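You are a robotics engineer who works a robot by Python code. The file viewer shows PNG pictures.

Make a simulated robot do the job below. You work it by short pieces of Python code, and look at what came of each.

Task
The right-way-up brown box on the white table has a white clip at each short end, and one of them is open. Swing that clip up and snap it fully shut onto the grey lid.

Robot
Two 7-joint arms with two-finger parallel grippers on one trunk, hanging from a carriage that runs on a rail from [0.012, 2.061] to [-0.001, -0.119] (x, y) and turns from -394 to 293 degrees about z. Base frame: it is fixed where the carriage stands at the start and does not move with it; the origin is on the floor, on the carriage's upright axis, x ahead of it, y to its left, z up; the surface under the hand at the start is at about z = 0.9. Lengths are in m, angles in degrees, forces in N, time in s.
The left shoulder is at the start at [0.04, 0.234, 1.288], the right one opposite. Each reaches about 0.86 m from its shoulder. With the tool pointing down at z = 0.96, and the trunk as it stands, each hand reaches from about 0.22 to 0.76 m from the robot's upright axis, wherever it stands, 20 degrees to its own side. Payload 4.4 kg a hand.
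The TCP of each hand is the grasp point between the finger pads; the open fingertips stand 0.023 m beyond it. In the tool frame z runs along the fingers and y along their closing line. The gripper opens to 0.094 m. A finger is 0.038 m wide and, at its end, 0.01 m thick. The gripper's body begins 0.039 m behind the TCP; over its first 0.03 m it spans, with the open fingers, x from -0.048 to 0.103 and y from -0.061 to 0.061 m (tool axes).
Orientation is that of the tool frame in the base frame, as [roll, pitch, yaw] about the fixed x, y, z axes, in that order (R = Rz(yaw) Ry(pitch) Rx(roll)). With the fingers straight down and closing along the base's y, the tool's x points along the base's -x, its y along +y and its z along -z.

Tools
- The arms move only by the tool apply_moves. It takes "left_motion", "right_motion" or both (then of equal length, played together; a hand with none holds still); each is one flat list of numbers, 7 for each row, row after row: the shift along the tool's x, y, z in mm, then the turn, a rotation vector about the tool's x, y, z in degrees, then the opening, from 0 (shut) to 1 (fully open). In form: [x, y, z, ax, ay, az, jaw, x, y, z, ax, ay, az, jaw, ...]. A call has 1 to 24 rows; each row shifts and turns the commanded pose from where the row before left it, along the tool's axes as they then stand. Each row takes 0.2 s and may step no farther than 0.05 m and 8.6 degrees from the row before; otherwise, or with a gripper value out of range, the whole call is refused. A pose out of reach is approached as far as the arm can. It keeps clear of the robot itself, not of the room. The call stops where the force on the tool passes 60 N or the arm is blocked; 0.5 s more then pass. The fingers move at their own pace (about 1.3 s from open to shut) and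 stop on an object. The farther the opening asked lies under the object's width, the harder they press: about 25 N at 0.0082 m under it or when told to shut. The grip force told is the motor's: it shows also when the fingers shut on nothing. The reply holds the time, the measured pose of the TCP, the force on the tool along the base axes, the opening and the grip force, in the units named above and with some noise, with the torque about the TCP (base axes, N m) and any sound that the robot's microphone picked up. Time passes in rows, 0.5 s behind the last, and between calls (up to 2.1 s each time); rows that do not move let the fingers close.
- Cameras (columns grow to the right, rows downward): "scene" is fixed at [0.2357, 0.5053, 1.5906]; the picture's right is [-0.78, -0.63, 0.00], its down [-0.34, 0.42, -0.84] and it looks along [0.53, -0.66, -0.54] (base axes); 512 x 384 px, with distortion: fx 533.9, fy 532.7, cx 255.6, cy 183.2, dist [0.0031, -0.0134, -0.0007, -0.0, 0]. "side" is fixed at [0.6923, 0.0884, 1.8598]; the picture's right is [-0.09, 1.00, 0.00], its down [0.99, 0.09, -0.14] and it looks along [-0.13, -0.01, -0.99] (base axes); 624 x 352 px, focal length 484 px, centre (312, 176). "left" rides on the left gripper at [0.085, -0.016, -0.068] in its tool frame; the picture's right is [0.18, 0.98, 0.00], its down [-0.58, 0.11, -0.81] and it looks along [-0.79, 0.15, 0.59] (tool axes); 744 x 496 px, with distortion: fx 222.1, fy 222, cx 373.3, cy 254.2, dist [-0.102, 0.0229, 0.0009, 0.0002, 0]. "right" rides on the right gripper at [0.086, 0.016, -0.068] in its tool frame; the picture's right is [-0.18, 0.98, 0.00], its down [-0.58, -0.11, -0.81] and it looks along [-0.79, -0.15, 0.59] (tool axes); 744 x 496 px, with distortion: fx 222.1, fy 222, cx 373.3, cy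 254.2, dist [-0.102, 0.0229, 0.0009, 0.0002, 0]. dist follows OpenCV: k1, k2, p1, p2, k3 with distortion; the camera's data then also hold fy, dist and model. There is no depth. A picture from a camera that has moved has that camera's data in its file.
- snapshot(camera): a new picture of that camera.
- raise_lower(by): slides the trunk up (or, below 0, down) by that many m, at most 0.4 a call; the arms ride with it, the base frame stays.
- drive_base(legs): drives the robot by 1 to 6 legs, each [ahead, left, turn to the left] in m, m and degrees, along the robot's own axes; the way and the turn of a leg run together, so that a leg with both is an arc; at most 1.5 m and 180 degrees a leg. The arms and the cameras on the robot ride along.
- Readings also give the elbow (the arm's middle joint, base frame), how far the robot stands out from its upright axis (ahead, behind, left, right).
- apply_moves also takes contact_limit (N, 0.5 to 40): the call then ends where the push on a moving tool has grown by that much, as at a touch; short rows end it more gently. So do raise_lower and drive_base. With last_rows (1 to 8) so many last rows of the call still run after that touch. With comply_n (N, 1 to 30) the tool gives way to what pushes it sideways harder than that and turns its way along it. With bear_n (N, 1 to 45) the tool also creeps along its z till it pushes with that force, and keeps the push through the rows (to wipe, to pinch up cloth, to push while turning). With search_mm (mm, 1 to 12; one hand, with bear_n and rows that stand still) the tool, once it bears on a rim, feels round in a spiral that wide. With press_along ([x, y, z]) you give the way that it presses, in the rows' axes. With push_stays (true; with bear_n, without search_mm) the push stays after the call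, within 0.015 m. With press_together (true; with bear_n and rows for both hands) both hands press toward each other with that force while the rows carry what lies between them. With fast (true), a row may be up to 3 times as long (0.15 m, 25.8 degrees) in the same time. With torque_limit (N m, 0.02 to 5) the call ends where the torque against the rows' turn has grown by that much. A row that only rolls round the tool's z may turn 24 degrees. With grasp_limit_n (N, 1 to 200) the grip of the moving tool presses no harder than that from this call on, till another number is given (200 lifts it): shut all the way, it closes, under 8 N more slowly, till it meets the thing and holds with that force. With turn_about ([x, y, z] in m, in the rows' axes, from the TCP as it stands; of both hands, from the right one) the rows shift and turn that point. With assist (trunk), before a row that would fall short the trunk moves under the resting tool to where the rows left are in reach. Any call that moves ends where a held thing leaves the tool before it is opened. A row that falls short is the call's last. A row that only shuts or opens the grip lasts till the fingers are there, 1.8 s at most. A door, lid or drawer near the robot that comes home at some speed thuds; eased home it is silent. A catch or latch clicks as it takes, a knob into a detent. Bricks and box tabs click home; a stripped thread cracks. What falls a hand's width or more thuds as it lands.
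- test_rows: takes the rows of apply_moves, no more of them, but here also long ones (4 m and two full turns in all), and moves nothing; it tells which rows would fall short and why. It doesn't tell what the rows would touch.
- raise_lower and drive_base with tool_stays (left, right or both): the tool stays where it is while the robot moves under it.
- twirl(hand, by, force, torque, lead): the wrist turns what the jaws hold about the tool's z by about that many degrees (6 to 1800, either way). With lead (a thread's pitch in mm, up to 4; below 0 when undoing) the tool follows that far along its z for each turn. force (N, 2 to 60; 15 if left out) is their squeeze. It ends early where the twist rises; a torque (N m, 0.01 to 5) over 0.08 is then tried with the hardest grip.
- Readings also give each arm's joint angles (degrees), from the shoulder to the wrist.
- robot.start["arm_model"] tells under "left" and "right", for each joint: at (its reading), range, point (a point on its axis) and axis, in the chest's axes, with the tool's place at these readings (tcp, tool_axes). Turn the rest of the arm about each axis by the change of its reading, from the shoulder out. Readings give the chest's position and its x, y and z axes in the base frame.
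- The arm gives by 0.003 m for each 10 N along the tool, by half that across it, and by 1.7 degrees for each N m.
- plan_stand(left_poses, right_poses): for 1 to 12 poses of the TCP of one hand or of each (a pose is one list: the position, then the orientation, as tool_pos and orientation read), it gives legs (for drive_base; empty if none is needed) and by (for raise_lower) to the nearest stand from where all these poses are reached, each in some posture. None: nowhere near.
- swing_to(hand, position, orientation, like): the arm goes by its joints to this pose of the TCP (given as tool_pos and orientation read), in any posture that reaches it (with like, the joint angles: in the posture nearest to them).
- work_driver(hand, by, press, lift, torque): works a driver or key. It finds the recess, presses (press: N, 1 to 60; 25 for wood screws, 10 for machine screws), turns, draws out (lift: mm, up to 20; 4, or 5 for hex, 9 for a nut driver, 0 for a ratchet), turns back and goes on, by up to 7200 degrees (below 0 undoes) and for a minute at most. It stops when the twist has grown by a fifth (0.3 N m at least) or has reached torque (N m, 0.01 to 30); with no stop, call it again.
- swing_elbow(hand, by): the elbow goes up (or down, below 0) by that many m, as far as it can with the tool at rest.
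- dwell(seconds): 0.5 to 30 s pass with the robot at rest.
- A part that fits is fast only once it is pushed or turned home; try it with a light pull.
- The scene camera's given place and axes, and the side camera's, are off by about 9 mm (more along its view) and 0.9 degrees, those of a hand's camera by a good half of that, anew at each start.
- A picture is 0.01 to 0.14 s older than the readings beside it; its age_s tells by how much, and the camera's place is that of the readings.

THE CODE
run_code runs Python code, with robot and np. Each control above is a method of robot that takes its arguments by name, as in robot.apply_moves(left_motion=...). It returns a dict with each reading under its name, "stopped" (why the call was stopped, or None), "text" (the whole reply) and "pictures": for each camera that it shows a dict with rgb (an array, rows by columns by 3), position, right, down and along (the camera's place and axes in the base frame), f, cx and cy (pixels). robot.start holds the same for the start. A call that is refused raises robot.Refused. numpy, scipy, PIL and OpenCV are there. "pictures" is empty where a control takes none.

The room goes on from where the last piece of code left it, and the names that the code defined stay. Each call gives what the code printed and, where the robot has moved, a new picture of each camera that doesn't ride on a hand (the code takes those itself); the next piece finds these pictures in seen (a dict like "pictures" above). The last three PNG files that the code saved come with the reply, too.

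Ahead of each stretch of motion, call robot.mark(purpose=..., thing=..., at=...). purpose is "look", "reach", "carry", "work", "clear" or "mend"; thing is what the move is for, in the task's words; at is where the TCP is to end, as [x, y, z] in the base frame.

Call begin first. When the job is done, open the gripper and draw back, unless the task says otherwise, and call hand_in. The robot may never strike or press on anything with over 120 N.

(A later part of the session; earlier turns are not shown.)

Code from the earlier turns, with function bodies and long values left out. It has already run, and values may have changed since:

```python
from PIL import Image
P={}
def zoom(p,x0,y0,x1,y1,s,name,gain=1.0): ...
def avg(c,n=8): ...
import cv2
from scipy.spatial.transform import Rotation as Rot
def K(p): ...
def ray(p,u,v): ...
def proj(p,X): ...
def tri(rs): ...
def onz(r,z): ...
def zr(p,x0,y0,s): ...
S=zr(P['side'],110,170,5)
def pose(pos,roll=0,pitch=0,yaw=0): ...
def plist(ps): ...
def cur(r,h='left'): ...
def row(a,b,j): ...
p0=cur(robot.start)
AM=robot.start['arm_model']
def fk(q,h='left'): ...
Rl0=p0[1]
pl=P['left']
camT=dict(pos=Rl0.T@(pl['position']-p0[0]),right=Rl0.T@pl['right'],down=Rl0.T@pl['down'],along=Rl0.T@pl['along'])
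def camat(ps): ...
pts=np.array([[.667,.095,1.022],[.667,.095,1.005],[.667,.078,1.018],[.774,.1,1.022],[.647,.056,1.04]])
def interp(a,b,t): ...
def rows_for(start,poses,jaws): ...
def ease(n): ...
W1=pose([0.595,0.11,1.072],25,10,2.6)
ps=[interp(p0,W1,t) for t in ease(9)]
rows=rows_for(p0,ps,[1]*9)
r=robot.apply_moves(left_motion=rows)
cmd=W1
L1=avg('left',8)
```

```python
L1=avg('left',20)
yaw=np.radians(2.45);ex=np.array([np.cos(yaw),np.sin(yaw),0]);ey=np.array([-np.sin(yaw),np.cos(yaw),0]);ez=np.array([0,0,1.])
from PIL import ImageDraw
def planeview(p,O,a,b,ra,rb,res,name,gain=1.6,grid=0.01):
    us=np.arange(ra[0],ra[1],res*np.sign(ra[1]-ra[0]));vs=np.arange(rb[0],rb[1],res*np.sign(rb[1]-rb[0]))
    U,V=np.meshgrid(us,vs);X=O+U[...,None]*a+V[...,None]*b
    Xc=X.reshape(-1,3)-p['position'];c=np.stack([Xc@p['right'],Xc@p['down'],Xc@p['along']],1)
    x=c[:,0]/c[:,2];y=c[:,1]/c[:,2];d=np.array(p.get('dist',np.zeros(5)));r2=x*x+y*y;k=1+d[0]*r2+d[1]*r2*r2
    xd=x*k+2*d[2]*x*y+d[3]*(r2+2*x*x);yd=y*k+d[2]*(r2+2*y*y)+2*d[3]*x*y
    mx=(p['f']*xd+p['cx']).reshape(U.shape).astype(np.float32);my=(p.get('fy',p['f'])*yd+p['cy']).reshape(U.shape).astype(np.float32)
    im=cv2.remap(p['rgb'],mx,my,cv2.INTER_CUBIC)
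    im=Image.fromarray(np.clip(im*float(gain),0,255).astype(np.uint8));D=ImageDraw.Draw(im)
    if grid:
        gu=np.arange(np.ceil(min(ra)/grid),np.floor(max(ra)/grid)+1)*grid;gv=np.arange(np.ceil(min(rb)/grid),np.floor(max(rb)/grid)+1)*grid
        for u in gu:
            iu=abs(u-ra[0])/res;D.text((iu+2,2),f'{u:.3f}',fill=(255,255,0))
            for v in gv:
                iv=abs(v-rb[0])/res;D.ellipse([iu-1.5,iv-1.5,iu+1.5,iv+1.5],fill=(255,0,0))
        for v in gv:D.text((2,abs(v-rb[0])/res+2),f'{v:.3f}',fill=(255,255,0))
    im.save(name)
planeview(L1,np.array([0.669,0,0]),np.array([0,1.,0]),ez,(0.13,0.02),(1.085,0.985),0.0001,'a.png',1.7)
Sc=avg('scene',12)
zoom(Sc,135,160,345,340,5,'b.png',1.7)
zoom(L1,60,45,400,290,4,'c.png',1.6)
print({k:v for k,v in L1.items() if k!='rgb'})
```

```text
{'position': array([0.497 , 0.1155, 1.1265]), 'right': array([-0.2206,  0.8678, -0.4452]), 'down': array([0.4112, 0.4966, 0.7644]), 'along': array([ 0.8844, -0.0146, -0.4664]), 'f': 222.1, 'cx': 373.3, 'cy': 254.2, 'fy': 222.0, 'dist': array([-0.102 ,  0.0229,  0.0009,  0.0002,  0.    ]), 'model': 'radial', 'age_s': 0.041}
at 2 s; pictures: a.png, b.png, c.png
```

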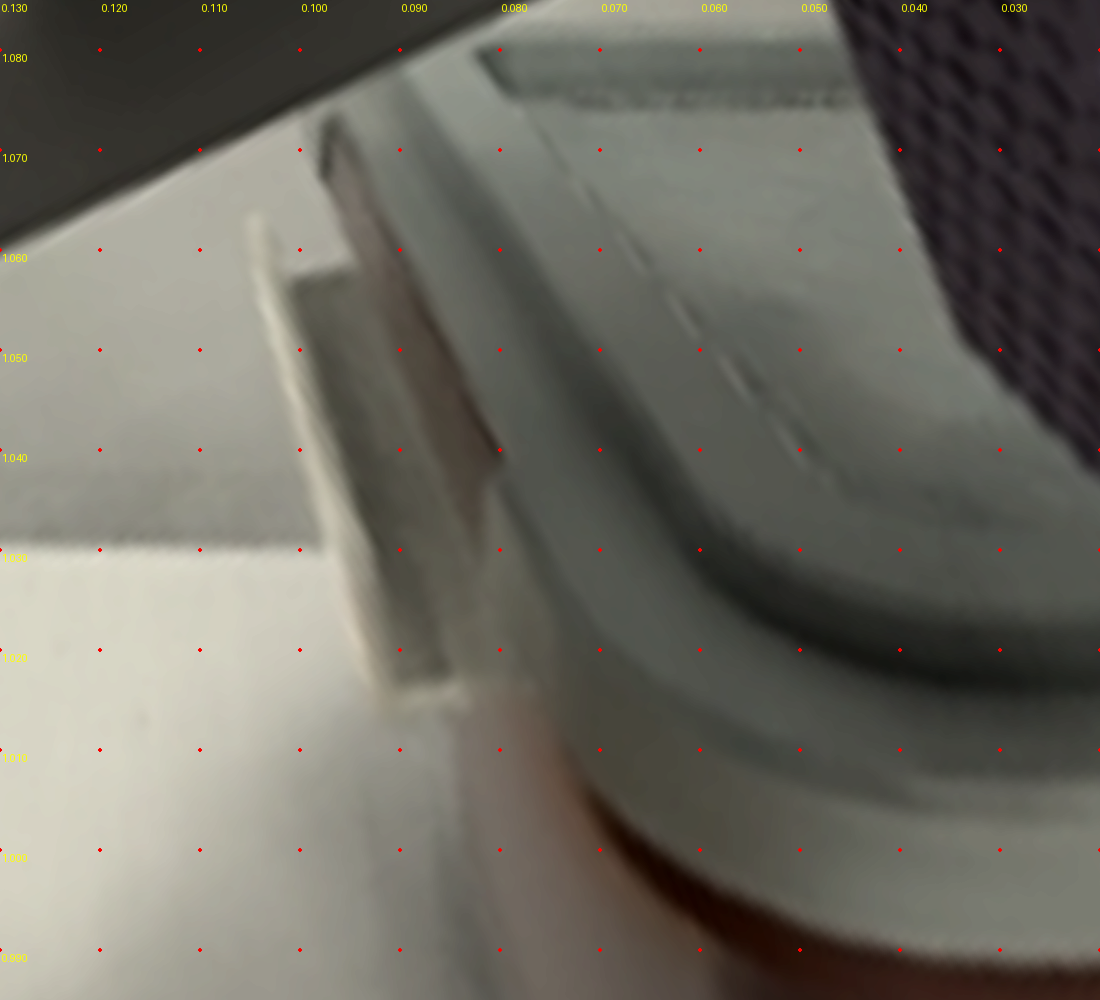

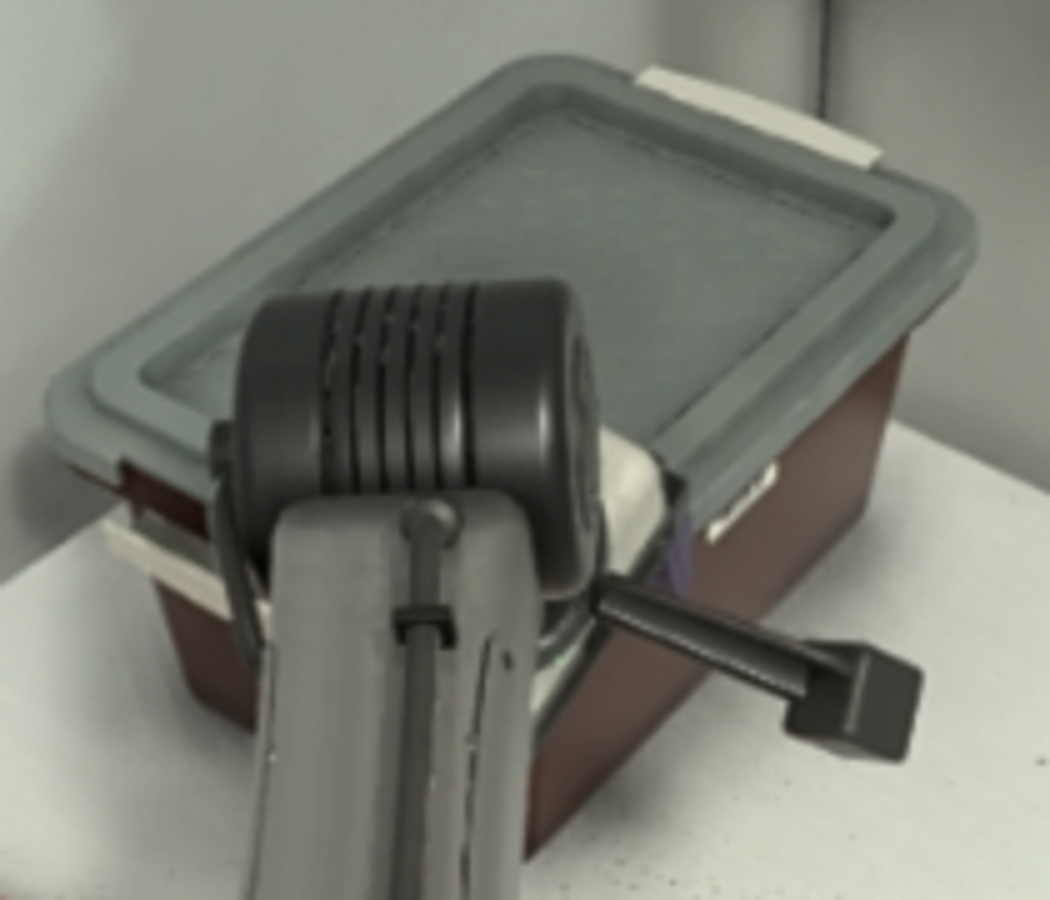

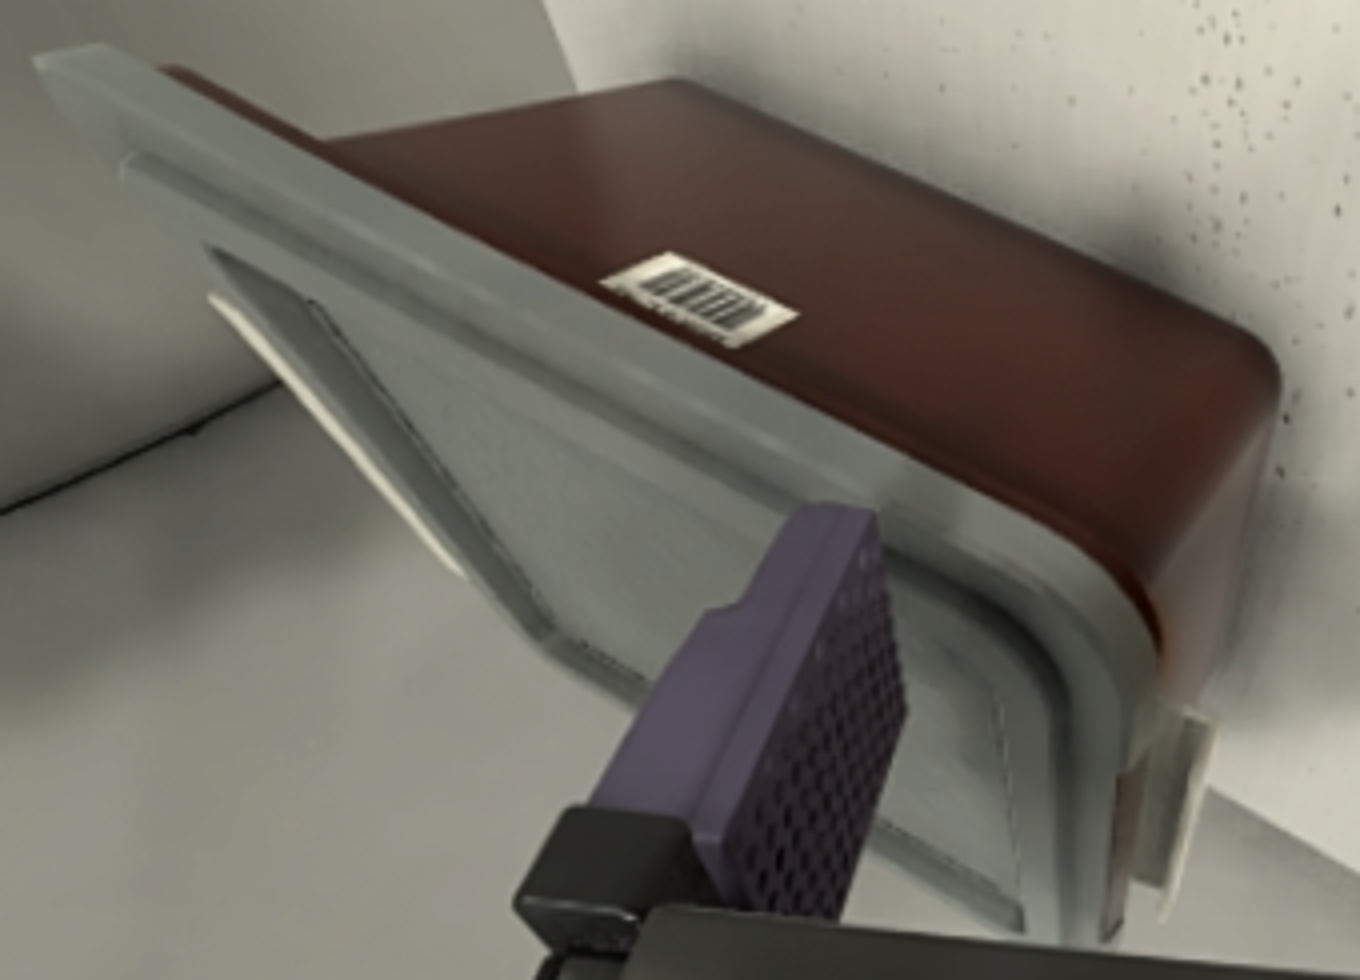

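```python
from scipy.optimize import least_squares
Sd=avg('side',12)
def px(x0,y0,s,u,v): return (x0+(u+.5)/s-.5,y0+(v+.5)/s-.5)
obs=[]
def add(cam,z,d,sig=0.7):
    for k,uv in d.items(): obs.append((cam,k,px(*z,*uv),sig))
add('side',(110,170,5),dict(A=(247,183),B=(936,213),C=(912,705),D=(203,672)),1.0)
add('side',(290,220,12),dict(nn=(265,97),nf=(226,920),tn=(362,133),tf=(325,885)))
add('side',(120,210,12),dict(sin=(333,140),son=(228,135),sif=(260,914),sof=(155,912)))
add('scene',(140,235,13),dict(nf=(250,212),tf=(197,385),tn=(868,725),on=(872,812),of=(220,455),hf=(315,350)))
add('scene',(135,160,5),dict(D=(548,82),A=(897,215),C=(138,375)),1.2)
add('scene',(135,160,5),dict(sif=(635,82),sof=(650,65),sin=(868,168),son=(884,152)))
add('L1',(60,45,4),dict(A=(205,243),D=(540,650),son=(208,297),sof=(462,576)),1.0)
add('L1',(290,170,8),dict(nn=(394,550),nf=(368,885),tf=(487,848),If=(480,778),In=(578,452),on=(598,442),C=(212,865)))
add('left',(60,150,5),dict(A=(190,360),D=(490,592),son=(157,400),sof=(395,565)),1.0)
add('right',(340,50,4),dict(A=(178,366),B=(878,231),C=(752,602),D=(243,683)),1.2)
add('right',(340,50,4),dict(sin=(134,447),son=(98,452),sif=(188,654),sof=(160,660)))
cams=dict(side=P['side'],scene=P['scene'],left=P['left'],right=P['right'],L1=L1)
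grp=dict(side=0,scene=1,left=2,L1=2,right=3)
names='cx cy yaw a b zr n vn zn c vt zt vo zo vi zi vh zh vs1 vs2 zs'.split()
x0=np.array([.73,-.055,.043,.081,.117,1.04,.058,.142,1.035,.053,.155,1.025,.155,1.01,.152,1.013,.135,1.013,.135,.15,1.039])
def model(x):
    m=dict(zip(names,x));e1=np.array([np.cos(m['yaw']),np.sin(m['yaw']),0]);e2=np.array([-e1[1],e1[0],0])
    f=lambda u,v,z:np.array([m['cx'],m['cy'],z])+u*e1+v*e2
    a,b,c=m['a'],m['b'],m['c']
    return dict(A=f(-a,-b,m['zr']),B=f(-a,b,m['zr']),C=f(a,b,m['zr']),D=f(a,-b,m['zr']),nn=f(-m['n'],m['vn'],m['zn']),nf=f(m['n'],m['vn'],m['zn']),
      tn=f(-c,m['vt'],m['zt']),tf=f(c,m['vt'],m['zt']),on=f(-c,m['vo'],m['zo']),of=f(c,m['vo'],m['zo']),In=f(-c,m['vi'],m['zi']),If=f(c,m['vi'],m['zi']),hf=f(c,m['vh'],m['zh']),
      sin=f(-c,-m['vs1'],m['zs']),sif=f(c,-m['vs1'],m['zs']),son=f(-c,-m['vs2'],m['zs']),sof=f(c,-m['vs2'],m['zs']))
def adj(p,e):
    Rc=np.stack([p['right'],p['down'],p['along']],1);q=dict(p)
    q['position']=p['position']+Rc@e[:3];Rc=Rc@Rot.from_rotvec(e[3:]).as_matrix()
    q['right'],q['down'],q['along']=Rc.T;return q
sg=np.array([[.005,.005,.008,.009,.009,.009]]*2+[[.003,.003,.004,.005,.005,.005]]*2)
extra=[]
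def res(x):
    M=model(x[:len(names)]);E=x[len(names):].reshape(4,6);cs={k:adj(cams[k],E[grp[k]]) for k in cams}
    o=[(proj(cs[c],M[k] if isinstance(k,str) else k)[0]-uv)/s for c,k,uv,s in obs+extra]
    return np.r_[np.ravel(o),(E/sg).ravel(),(x[:len(names)]-x0)/0.03]
sol=least_squares(res,np.r_[x0,np.zeros(24)],loss='soft_l1',x_scale=0.01)
sd=np.sqrt(np.diag(np.linalg.inv(sol.jac.T@sol.jac)))
for n,v,s in zip(names,sol.x,sd):print(n,round(v,4),round(s,4))
print(sol.x[len(names):].reshape(4,6))
for o,e in zip(obs,sol.fun[:2*len(obs)].reshape(-1,2)):
    if np.abs(e).max()>1.5:print(o[:2],e)
zoom(L1,190,160,300,290,8,'a.png',2.0)
zoom(L1,420,190,530,310,8,'b.png',2.0)
zoom(Sd,285,145,385,215,10,'c.png',2.2)
```

```text
cx 0.7335 0.0038
cy -0.0601 0.0024
yaw 0.0509 0.0047
a 0.0802 0.0008
b 0.1158 0.001
zr 1.0441 0.0031
n 0.057 0.0008
vn 0.144 0.0014
zn 1.0395 0.0031
c 0.0537 0.0005
vt 0.1581 0.0015
zt 1.0245 0.0032
vo 0.1563 0.0016
zo 1.0111 0.0032
vi 0.1539 0.0017
zi 1.0138 0.0033
vh 0.1391 0.0021
zh 1.0157 0.0037
vs1 0.1351 0.0014
vs2 0.1486 0.0015
zs 1.044 0.0033
[[-0.0018 -0.     -0.0037 -0.0005 -0.0054 -0.0114]
 [-0.002  -0.0006 -0.0007  0.0016 -0.0065  0.0042]
 [ 0.002   0.0003 -0.0062 -0.0039 -0.0002 -0.0072]
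 [ 0.001  -0.0009  0.0015  0.0015  0.      0.0017]]
('L1', 'D') [ 1.6518 -0.3535]
('L1', 'sof') [-2.8298 -1.8084]
('L1', 'If') [2.2419 1.1717]
('left', 'D') [-0.7129  1.5064]
('left', 'sof') [-3.324  -0.4759]
('right', 'C') [-1.8707  0.9706]
at 2 s; pictures: a.png, b.png, c.png
```

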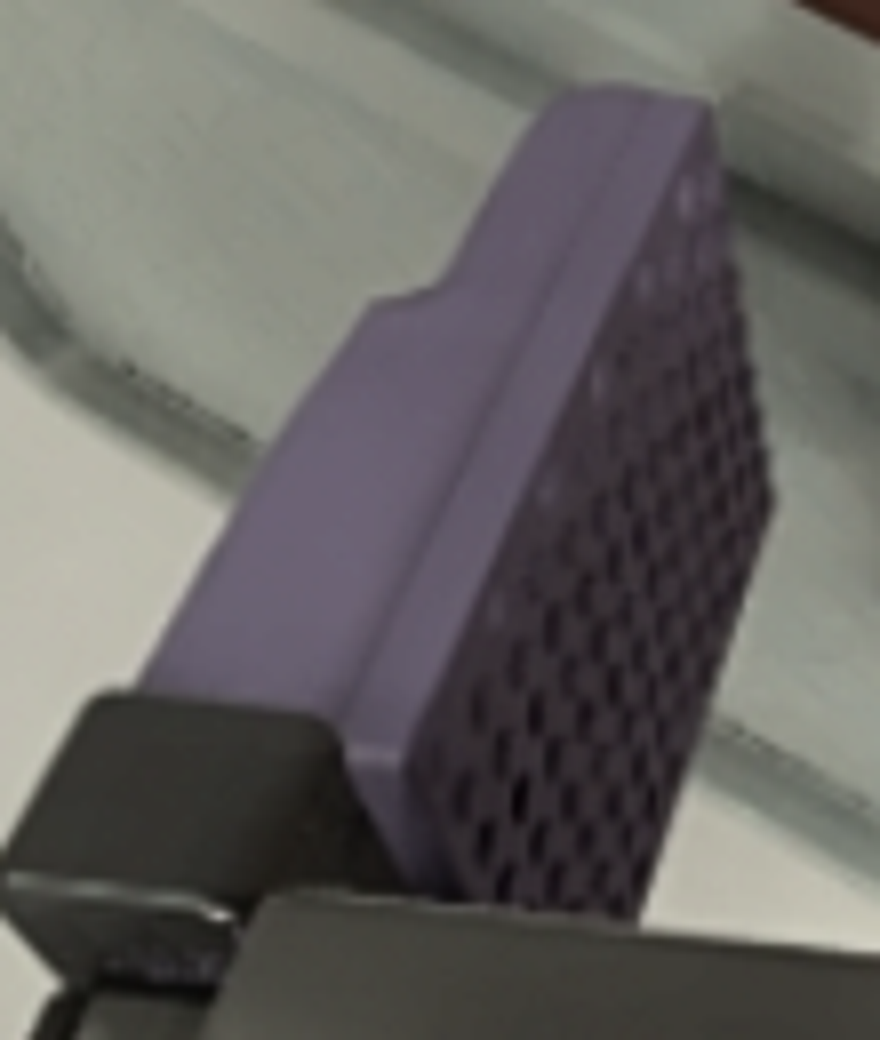

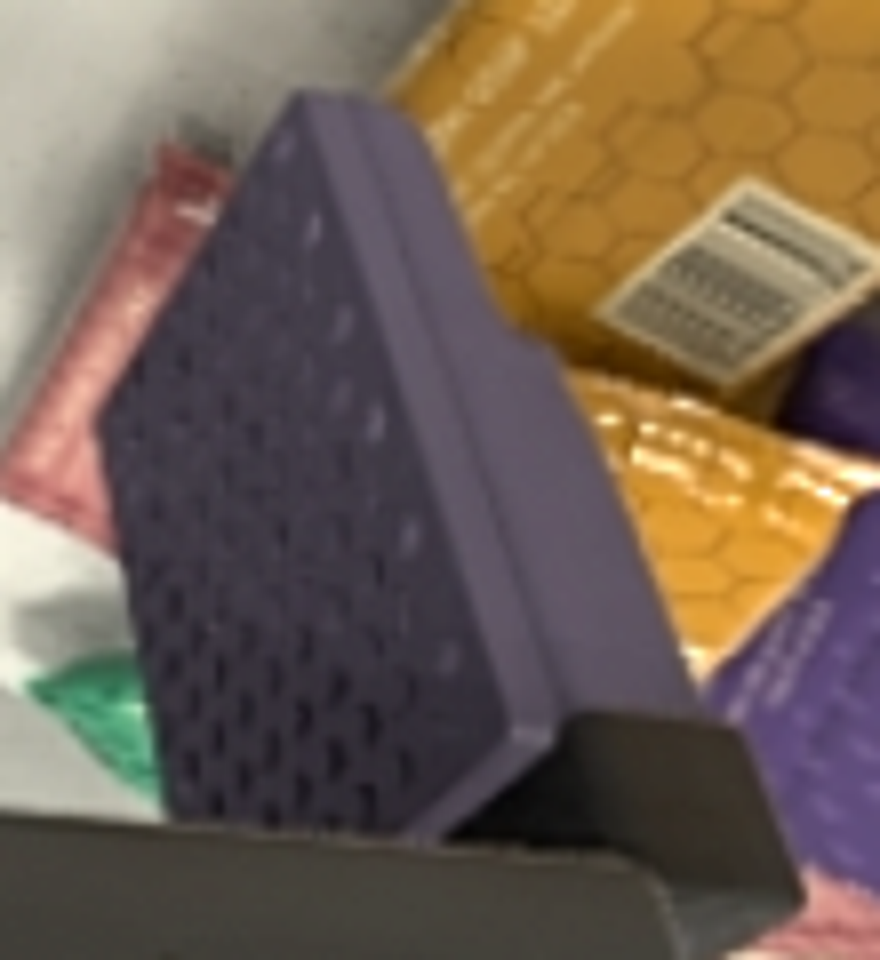

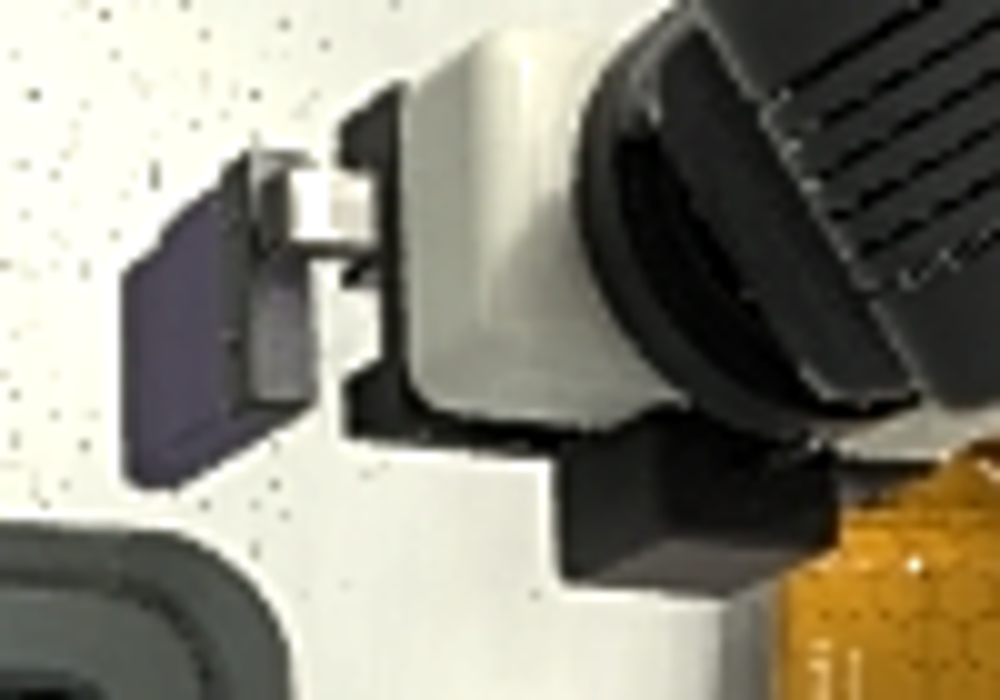

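```python
def meas(n=12,h='left'):
    rs=[robot.snapshot(camera=h) for i in range(n)]
    pos=np.mean([r[h+'_tool_pos'] for r in rs],0)
    R=Rot.from_euler('xyz',[r[h+'_orientation'] for r in rs],degrees=True).mean().as_matrix()
    return (pos,R),rs
T1,rs=meas(16)
print(T1[0],np.std([r['left_tool_pos'] for r in rs],0),T1[0]-cmd[0],Rot.from_matrix(cmd[1].T@T1[1]).as_rotvec(degrees=True))
print(T1[1].T@(L1['position']-T1[0]))
g=0.0469
ft={(1,-1):px(190,160,8,710,100),(-1,-1):px(190,160,8,777,505),(1,1):px(420,190,8,298,92),(-1,1):px(420,190,8,97,422)}
extra=[]
for (sx,sy),uv in ft.items():
    X=T1[0]+T1[1]@np.array([sx*0.019,sy*g,0.023]);print(sx,sy,proj(L1,X),uv)
    extra.append(('L1',X,uv,1.0))
obs=[o for o in obs if not(o[1]=='sof' and o[0] in('L1','left'))]
sol=least_squares(res,sol.x,loss='soft_l1',x_scale=0.01)
sd=np.sqrt(np.diag(np.linalg.inv(sol.jac.T@sol.jac)))
for n,v,s in zip(names,sol.x,sd):print(n,round(v,4),round(s,4))
E=sol.x[len(names):].reshape(4,6);print(E)
for o,e in zip(obs+extra,sol.fun[:2*len(obs+extra)].reshape(-1,2)):
    if np.abs(e).max()>1.2:print(o[:2],e)
m=dict(zip(names,sol.x));ex=np.array([np.cos(m['yaw']),np.sin(m['yaw']),0]);ey=np.array([-ex[1],ex[0],0]);O=np.array([m['cx'],m['cy'],0])
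L1a=adj(L1,E[2])
planeview(L1a,O-m['c']*ex,ey,ez,(0.18,0.10),(1.07,0.99),0.00008,'a.png',2.0,0.005)
planeview(L1a,O+m['c']*ex,ey,ez,(0.18,0.10),(1.07,0.99),0.00008,'b.png',2.0,0.005)
planeview(L1a,O+m['a']*ex,ey,ez,(0.16,0.06),(1.07,1.01),0.0001,'c.png',2.0,0.005)
```

```text
Traceback (most recent call last):
  File "code10", line 7, in <module>
    T1,rs=meas(16)
          ~~~~^^^^
  File "code10", line 4, in meas
    pos=np.mean([r[h+'_tool_pos'] for r in rs],0)
                 ~^^^^^^^^^^^^^^^
KeyError: 'left_tool_pos'
at 2 s; pictures: none, as the robot has not moved
```

```python
print(robot.snapshot(camera='left').keys())
Rc_t=np.array([[0.1825,0.9832,0],[-0.5814,0.108,-0.8065],[-0.793,0.147,0.591]]).T
u_,_,v_=np.linalg.svd(Rc_t);Rc_t=u_@v_;pc_t=np.array([0.0852,-0.016,-0.0682])
def toolfrom(p):
    Rc=np.stack([p['right'],p['down'],p['along']],1);u_,_,v_=np.linalg.svd(Rc);R=u_@v_@Rc_t.T
    return p['position']-R@pc_t,R
T1=toolfrom(L1)
print(T1[0],T1[0]-cmd[0],Rot.from_matrix(cmd[1].T@T1[1]).as_rotvec(degrees=True), toolfrom(P['left'])[0])
g=0.0469
ft={(1,-1):px(190,160,8,710,100),(-1,-1):px(190,160,8,777,505),(1,1):px(420,190,8,298,92),(-1,1):px(420,190,8,97,422)}
extra=[]
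for (sx,sy),uv in ft.items():
    X=T1[0]+T1[1]@np.array([sx*0.019,sy*g,0.023]);print(sx,sy,proj(L1,X),uv)
    extra.append(('L1',X,uv,1.0))
obs=[o for o in obs if not(o[1]=='sof' and o[0] in('L1','left'))]
sol=least_squares(res,sol.x,loss='soft_l1',x_scale=0.01)
sd=np.sqrt(np.diag(np.linalg.inv(sol.jac.T@sol.jac)))
for n,v,s in zip(names,sol.x,sd):print(n,round(v,4),round(s,4))
E=sol.x[len(names):].reshape(4,6);print(E)
for o,e in zip(obs+extra,sol.fun[:2*len(obs+extra)].reshape(-1,2)):
    if np.abs(e).max()>1.2:print(o[:2],e)
m=dict(zip(names,sol.x));ex=np.array([np.cos(m['yaw']),np.sin(m['yaw']),0]);ey=np.array([-ex[1],ex[0],0]);O=np.array([m['cx'],m['cy'],0])
L1a=adj(L1,E[2])
planeview(L1a,O-m['c']*ex,ey,ez,(0.18,0.10),(1.07,0.99),0.00008,'a.png',2.0,0.005)
planeview(L1a,O+m['c']*ex,ey,ez,(0.18,0.10),(1.07,0.99),0.00008,'b.png',2.0,0.005)
planeview(L1a,O+m['a']*ex,ey,ez,(0.16,0.06),(1.07,1.01),0.0001,'c.png',2.0,0.005)
```

```text
dict_keys(['stopped', 'text', 'taken', 'pictures'])
[0.5929 0.1122 1.0721] [-0.0021  0.0022  0.0001] [ 0.0643  0.0708 -0.0847] [0.4145 0.2691 1.2215]
1 -1 [[283.5995 173.1221]] (278.3125, 172.0625)
-1 -1 [[291.5047 227.1991]] (286.6875, 222.6875)
1 1 [[466.5954 201.2351]] (456.8125, 201.0625)
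-1 1 [[437.9811 244.8463]] (431.6875, 242.3125)
cx 0.7364 0.0021
cy -0.0579 0.0016
yaw 0.0502 0.0048
a 0.0802 0.0008
b 0.1159 0.001
zr 1.0423 0.0013
n 0.0572 0.0008
vn 0.1441 0.0013
zn 1.0376 0.0012
c 0.0536 0.0005
vt 0.1582 0.0015
zt 1.0226 0.0015
vo 0.1564 0.0015
zo 1.009 0.0015
vi 0.154 0.0017
zi 1.0118 0.0015
vh 0.1393 0.002
zh 1.014 0.0023
vs1 0.1359 0.0014
vs2 0.1496 0.0014
zs 1.0419 0.0016
[[-0.0011  0.001  -0.0042 -0.0029 -0.0038 -0.0112]
 [-0.0045 -0.0001 -0.0018  0.0007 -0.0073  0.0048]
 [ 0.0041  0.0012 -0.0033 -0.0039  0.0006 -0.0074]
 [ 0.0025 -0.0006  0.0036  0.0015  0.0005  0.0028]]
('side', 'C') [-1.2519 -0.5869]
('scene', 'C') [-1.4373  0.2919]
('L1', 'D') [ 1.4878 -0.4298]
('L1', 'If') [2.1411 0.9677]
('left', 'D') [-0.9903  1.233 ]
('right', 'C') [-1.8236  0.8777]
('L1', array([0.6179, 0.0626, 1.0744])) [0.3437 1.8004]
at 2 s; pictures: a.png, b.png, c.png
```

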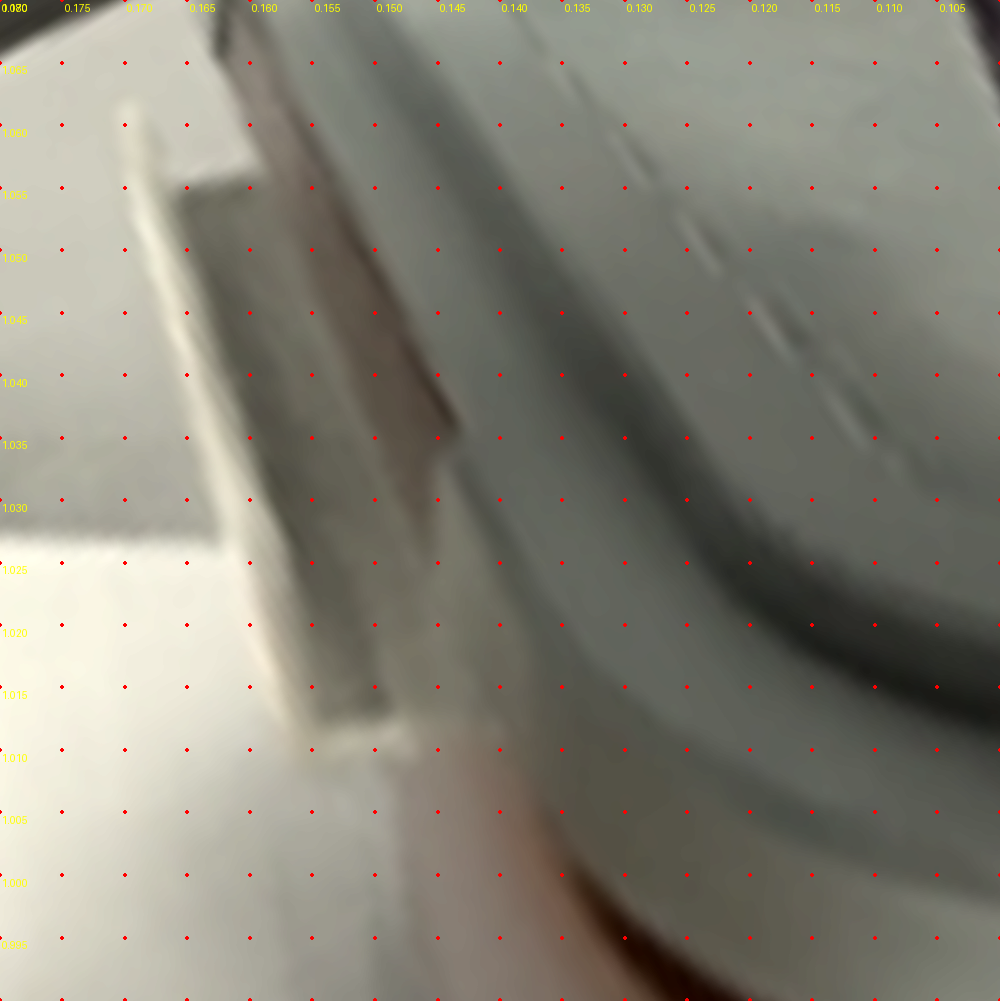

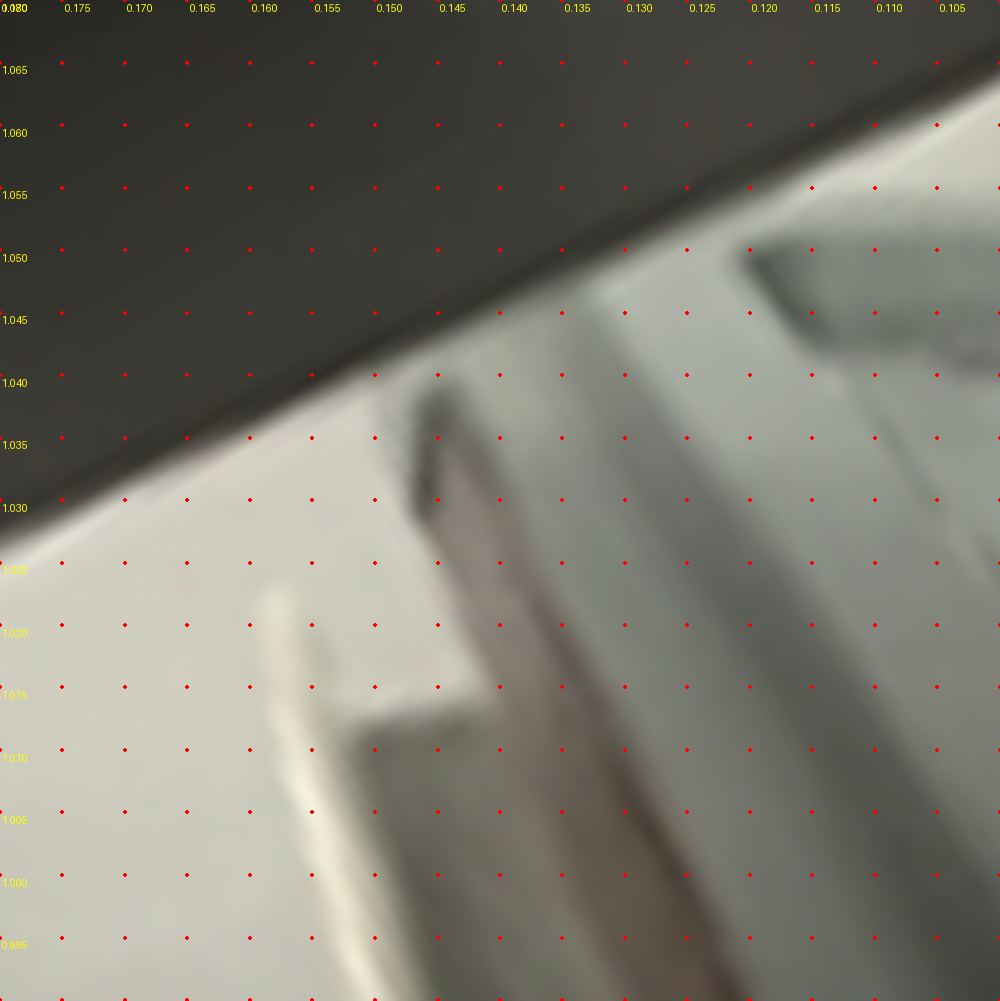

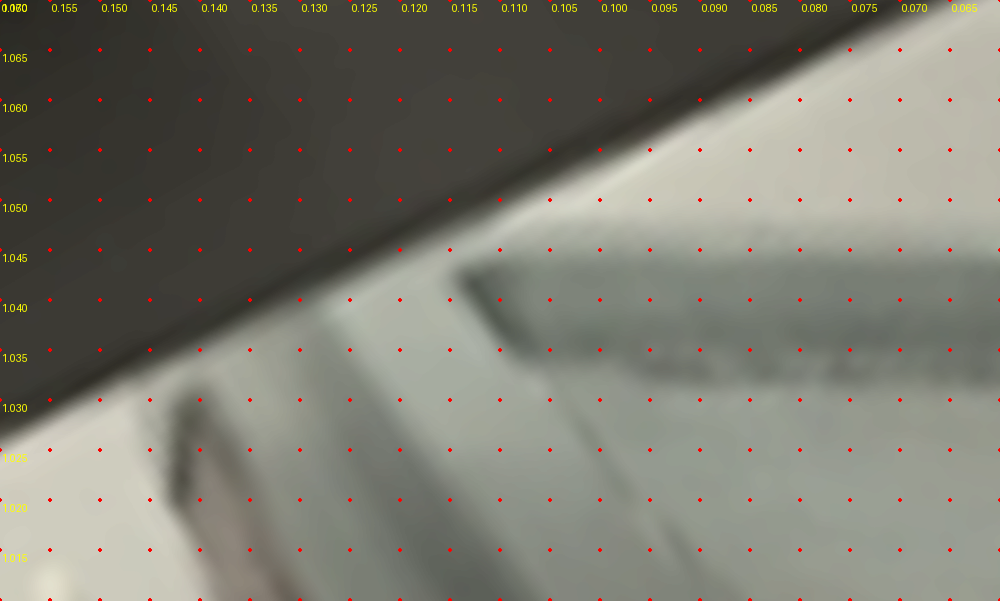

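```python
YAW=np.degrees(m['yaw']);PITCH=8;U0=-0.004
H=np.array([139,1022.6])
def B(u,v,z): return O+u*ex+v*ey+z*ez
def toB(X):
    X=np.atleast_2d(X)-O;return np.stack([X@ex,X@ey,X[:,2]],1)
def tab(al): a=np.radians(49-al);return H+24.4*np.array([np.cos(a),np.sin(a)])
def pose_tip(tip,th,gap,side=1):
    # tip: (v,z) mm of the middle of the pad's end edge (side=+1 outer finger)
    R=pose([0,0,0],th,PITCH,YAW)[1]
    X=B(U0,tip[0]/1e3,tip[1]/1e3)
    return X-R@np.array([0,side*gap/2e3,0.023]),R
def pose_pad(c,th,gap,d=8,off=0):
    t=np.radians(th);zt=np.array([-np.sin(t),-np.cos(t)]);yt=np.array([np.cos(t),-np.sin(t)])
    return pose_tip(c+d*zt+off*yt,th,gap)
def fingerpts(ps,gap,side):
    G=np.array([[x,side*(gap/2e3+y),z] for x in np.linspace(-.019,.019,5) for z in np.linspace(-.039,.023,20) for y in (0,0.01 if z>0.005 else 0.016)])
    return toB(ps[0]+G@ps[1].T)*1e3
def bodypts(ps):
    G=np.array([[x,y,z] for x in np.linspace(-.048,.103,12) for y in np.linspace(-.061,.061,12) for z in (-.039,-.069)])
    return toB(ps[0]+G@ps[1].T)*1e3
boxes=dict(lid=([-110,-148,1024],[110,148,1038]),ridgeE=([-96,116,1030],[96,132,1043]),ridgeN=([-96,-132,1030],[-80,132,1043]),body=([-96,-135,900],[96,135,1030]),clip=([-54,139,1003],[54,159,1023]))
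def dist(Pn,b):
    lo,hi=np.array(b[0]),np.array(b[1]);return np.linalg.norm(np.maximum(np.maximum(lo-Pn,Pn-hi),0),axis=1).min()
GAP=76
RDY=pose_pad(tab(99),55,GAP,d=8,off=8)
cmd=T1
MID=(RDY[0]-0.075*ex+0.004*ey+0.004*ez,RDY[1])
def bez(a,c,b,t,tr): return ((1-t)**2*a[0]+2*t*(1-t)*c[0]+t*t*b[0], interp(a,b,tr)[1])
ts=ease(8)
ps=[bez(cmd,MID,RDY,t,min(1,(i+1)/5)) for i,t in enumerate(ts)]
gaps=[94,94,94,94,94,88,82,GAP]
for p_,g_ in zip(ps,gaps):
    print(toB(p_[0])*1e3,[ (n,round(min(dist(Q,b) for b in boxes.values()),1)) for n,Q in [('out',fingerpts(p_,g_,1)),('in',fingerpts(p_,g_,-1)),('body',bodypts(p_))]])
rowsA=rows_for(cmd,ps,[min(1,g_/94) for g_ in gaps]);print(np.reshape(rowsA,(-1,7)).round(1))
sw=[pose_pad(tab(a),th,GAP) for a,th in [(99,55),(70,42),(50,32),(30,18),(22,12)]]+[pose_tip((116,1037),5,40,-1)]
print(robot.test_rows(left_motion=rowsA+rows_for(RDY,sw,[.8]*len(sw)))['text'])
for p_ in sw:print(p_[0],np.linalg.norm(p_[0]-0.162*p_[1][:,2]-[0.04,0.234,1.29]))
```

```text
[[-125.7746  173.3    1067.084 ]] [('out', np.float64(54.7)), ('in', np.float64(32.5)), ('body', np.float64(79.1))]
[[-112.4829  168.3603 1060.5863]] [('out', np.float64(45.3)), ('in', np.float64(29.2)), ('body', np.float64(69.5))]
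[[ -95.739   163.1779 1053.8241]] [('out', np.float64(31.5)), ('in', np.float64(25.9)), ('body', np.float64(58.8))]
[[ -76.5911  158.4643 1047.7507]] [('out', np.float64(15.6)), ('in', np.float64(23.5)), ('body', np.float64(48.6))]
[[ -56.3747  154.6809 1042.971 ]] [('out', np.float64(11.8)), ('in', np.float64(25.2)), ('body', np.float64(40.6))]
[[ -36.7439  152.0116 1039.7043]] [('out', np.float64(9.9)), ('in', np.float64(20.8)), ('body', np.float64(33.4))]
[[ -19.6404  150.3903 1037.8218]] [('out', np.float64(7.5)), ('in', np.float64(17.0)), ('body', np.float64(28.6))]
[[  -7.201   149.5807 1036.9583]] [('out', np.float64(4.8)), ('in', np.float64(13.8)), ('body', np.float64(25.7))]
[[ -7.8  -1.3   7.6   5.9   0.3  -1.    1. ]
 [-11.8  -0.8  10.2   5.9   0.3  -1.    1. ]
 [-15.2   0.   11.1   5.9   0.3  -1.    1. ]
 [-17.8   0.8  10.5   5.9   0.3  -1.    1. ]
 [-19.1   1.2   8.9   5.9   0.3  -1.    1. ]
 [-18.9   1.1   6.8   0.    0.    0.    0.9]
 [-16.6   0.6   4.8   0.    0.    0.    0.9]
 [-12.2   0.2   2.9   0.    0.    0.    0.8]]
every row is in reach
[0.7219 0.0865 1.0435] 0.6710622619076033
[0.722  0.085  1.0503] 0.6664931286597525
[0.7222 0.0805 1.0548] 0.6665441017901103
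[0.7227 0.072  1.0563] 0.6722889840808535
[0.7228 0.0682 1.056 ] 0.6764732172314515
[0.7223 0.0794 1.0579] 0.6779846741140526
at 2 s; pictures: scene, side
```

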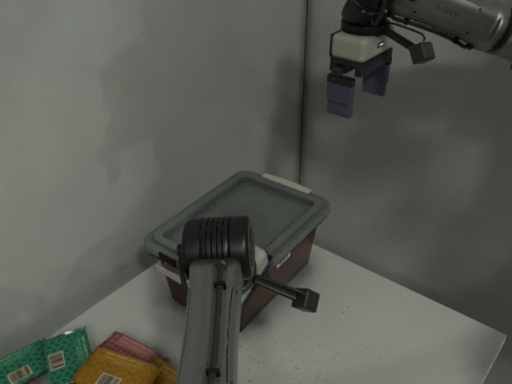

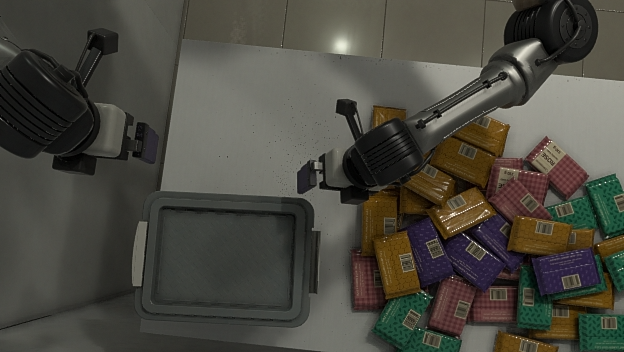

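```python
robot.mark(purpose='reach',thing='open white clip',at=[float(v) for v in RDY[0]])
r=robot.apply_moves(left_motion=rowsA);print(r['text'])
cmd=RDY
L2=avg('left',12);T2=toolfrom(L2);print(T2[0]-cmd[0],Rot.from_matrix(cmd[1].T@T2[1]).as_rotvec(degrees=True))
L2a=adj(L2,E[2])
def overlay(p,name,box=(230,40,560,300),s=4,gain=1.8,more=[]):
    zoom(p,*box,s,name,gain);im=Image.open(name);D=ImageDraw.Draw(im)
    for k,X in list(model(sol.x[:len(names)]).items())+more:
        u,v=proj(p,X)[0];u=(u-box[0]+.5)*s;v=(v-box[1]+.5)*s
        D.ellipse([u-2,v-2,u+2,v+2],fill=(255,0,0));D.text((u+3,v),k,fill=(255,255,0))
    im.save(name)
Image.fromarray(L2['rgb']).save('a.png')
overlay(L2a,'b.png')
```

```text
time_s: 4.4
left_tool_pos: [0.7217, 0.0897, 1.0369]
left_orientation: [-124.7, 4.6, -170.7]
left_wrist_force: [-0.2, 0.4, 0.1]
left_ft_torque: [-0.01, -0.02, 0.04]
left_finger_gap: 0.0764
left_grasp_force: 0.0
left_joint angles: [62.7, 14.3, -48.3, 44.0, 98.1, -65.8, 15.2]
left_elbow: [0.3753, 0.3038, 1.1405]
right_tool_pos: [0.5953, -0.1832, 1.2805]
right_orientation: [180.0, 0.0, 180.0]
right_wrist_force: [-0.4, -0.3, -0.6]
right_ft_torque: [-0.01, -0.02, 0.01]
right_finger_gap: 0.0937
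right_grasp_force: 0.1
right_joint angles: [93.8, 29.9, -70.7, 79.7, -90.5, 111.4, -129.8]
right_elbow: [0.3782, -0.3951, 1.3244]
left joints allow a turn about the tool's z of: [180.0, -160.0]
trunk travel left (down, up): [-0.425, 0.345]
robot x, y, heading: [0.0016, -0.0005, 0.2]
stands out: [0.761, 0.094, 0.385, 0.477]
chest position: [0.0, -0.0001, 1.2907]
chest axes: [[1.0, 0.0, -0.0001], [0.0, 1.0, 0.0], [0.0001, 0.0, 1.0]]
[ 0.0011 -0.0014  0.0014] [ 0.1309  0.2082 -0.011 ]
at 4 s; pictures: scene, side, a.png, b.png
```

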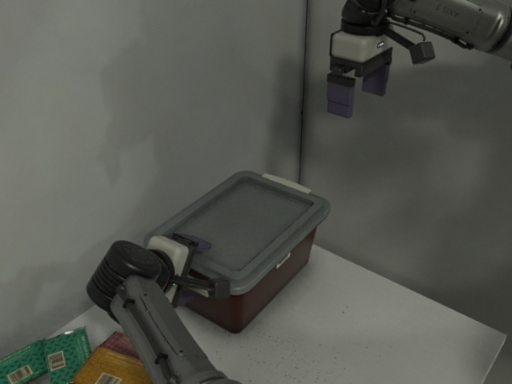

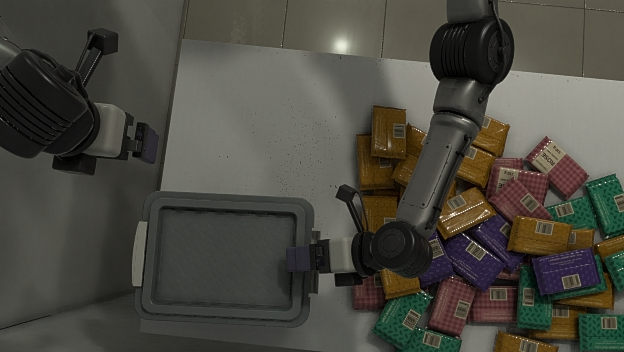

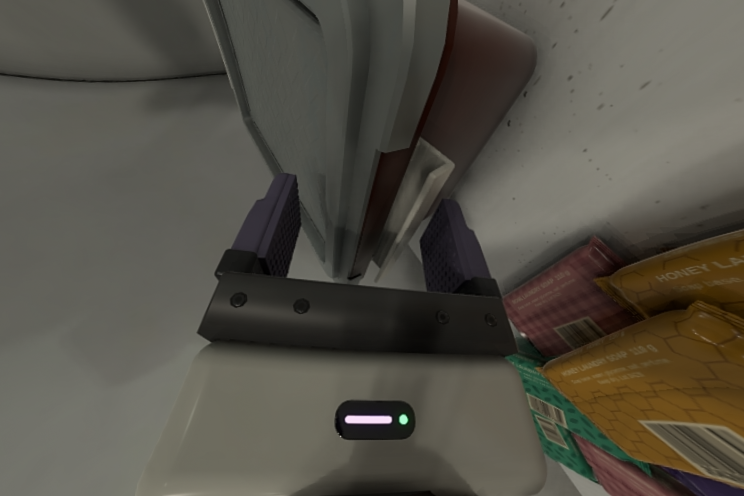

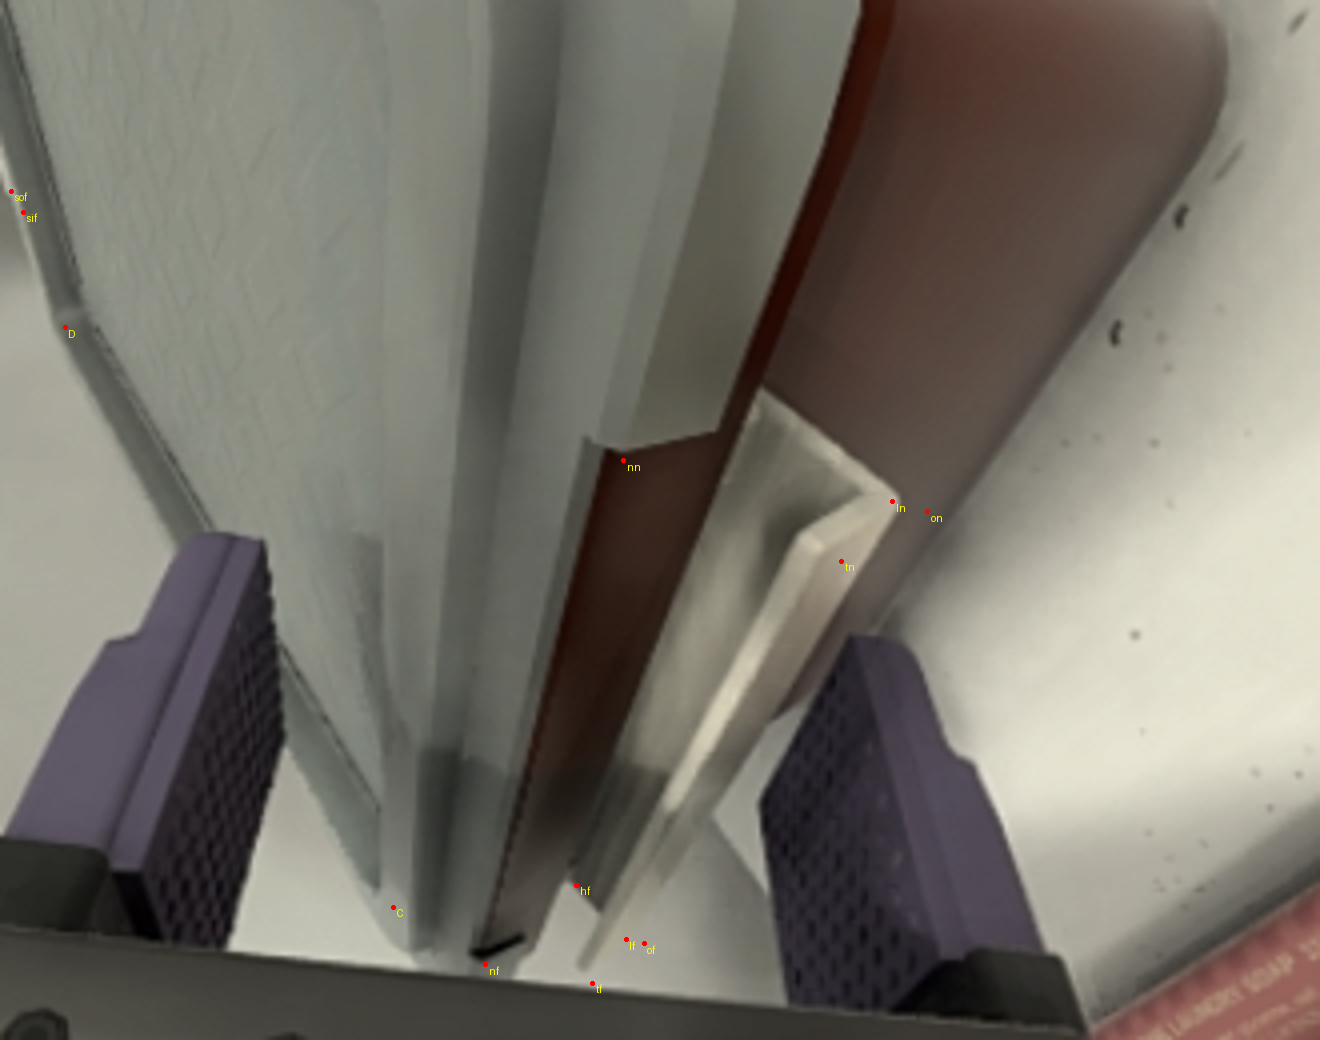

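```python
cams['L2']=L2;grp['L2']=2
Z=(230,40,4)
add('L2',Z,dict(nn=(588,437),nf=(472,950),tn=(818,543),In=(862,497),on=(900,497),tf=(585,968),If=(601,912),hf=(568,865)),0.7)
add('L2',Z,dict(C=(378,890),D=(63,322)),1.2)
for (sx,sy),uv in {(1,-1):(263,542),(-1,-1):(286,737),(1,1):(850,635),(-1,1):(758,805)}.items():
    extra.append(('L2',T2[0]+T2[1]@np.array([sx*0.019,sy*0.0382,0.023]),px(*Z,*uv),1.0))
sol=least_squares(res,sol.x,loss='soft_l1',x_scale=0.01)
sd=np.sqrt(np.diag(np.linalg.inv(sol.jac.T@sol.jac)))
print({n:(round(float(v),4),round(float(s),4)) for n,v,s in zip(names,sol.x,sd)})
E=sol.x[len(names):].reshape(4,6);print(E)
for o,e in zip(obs+extra,sol.fun[:2*len(obs+extra)].reshape(-1,2)):
    if np.abs(e).max()>1.3:print(o[:2],e)
m=dict(zip(names,sol.x));ex=np.array([np.cos(m['yaw']),np.sin(m['yaw']),0]);ey=np.array([-ex[1],ex[0],0]);O=np.array([m['cx'],m['cy'],0])
L2a=adj(L2,E[2]);print(toB(L2a['position']),toB(T2[0]))
planeview(L2a,O-m['c']*ex,ey,ez,(0.18,0.10),(1.06,0.99),0.00008,'a.png',1.9,0.005)
planeview(L2a,O+0*ex,ey,ez,(0.18,0.09),(1.06,0.985),0.00008,'b.png',1.9,0.005)
for s_ in (1,-1):print(toB(T2[0]+np.array([[x,s_*.0382,.023] for x in(.019,0,-.019)])@T2[1].T)*1e3)
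```

```text
{'cx': (0.7348, 0.0011), 'cy': (-0.0598, 0.0013), 'yaw': (0.0424, 0.0039), 'a': (0.0799, 0.0006), 'b': (0.1157, 0.0008), 'zr': (1.044, 0.0011), 'n': (0.0573, 0.0006), 'vn': (0.1433, 0.0011), 'zn': (1.039, 0.0006), 'c': (0.0533, 0.0004), 'vt': (0.1577, 0.0012), 'zt': (1.023, 0.0008), 'vo': (0.156, 0.0012), 'zo': (1.0102, 0.0009), 'vi': (0.1539, 0.0013), 'zi': (1.0138, 0.0009), 'vh': (0.1376, 0.0011), 'zh': (1.014, 0.0009), 'vs1': (0.1354, 0.0012), 'vs2': (0.1492, 0.0012), 'zs': (1.0439, 0.0015)}
[[-0.002   0.0009 -0.0027 -0.0025 -0.0044 -0.0036]
 [-0.0063 -0.0001 -0.0006  0.0022 -0.0025  0.0075]
 [ 0.0052  0.0018 -0.004  -0.0017 -0.0074 -0.0077]
 [ 0.0011 -0.0008  0.0025  0.0021 -0.0016  0.0062]]
('scene', 'tn') [-1.511   1.2517]
('scene', 'C') [-1.5102  0.1415]
('L1', 'nn') [-3.3148 -0.5847]
('L1', 'nf') [-2.6119 -1.0128]
('L1', 'tf') [-2.0277 -1.8629]
('L1', 'In') [-3.0509  0.2723]
('L1', 'on') [-1.4925 -0.2235]
('left', 'A') [1.9492 0.1572]
('left', 'son') [2.3191 0.4667]
('right', 'C') [-1.935   1.0139]
('L2', 'In') [-0.036 -1.829]
('L2', 'If') [4.4251 6.9245]
('L2', 'C') [1.1867 1.4785]
('L1', array([0.6179, 0.0626, 1.0744])) [1.0104 1.5252]
('L1', array([0.5767, 0.143 , 1.0288])) [-0.2928 -1.4048]
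('L2', array([0.7466, 0.0525, 1.0581])) [0.5641 2.0472]
('L2', array([0.7071, 0.09  , 0.9925])) [-0.2304 -1.3523]
[[-0.1032  0.1915  1.0815]] [[-0.0056  0.1499  1.0384]]
[[-21.3195 150.8214 992.5122]
 [ -2.512  153.0803 993.9867]
 [ 16.2955 155.3393 995.4613]]
[[ -20.9881  107.1448 1055.1956]
 [  -2.1806  109.4038 1056.6701]
 [  16.6269  111.6627 1058.1447]]
at 4 s; pictures: a.png, b.png
```

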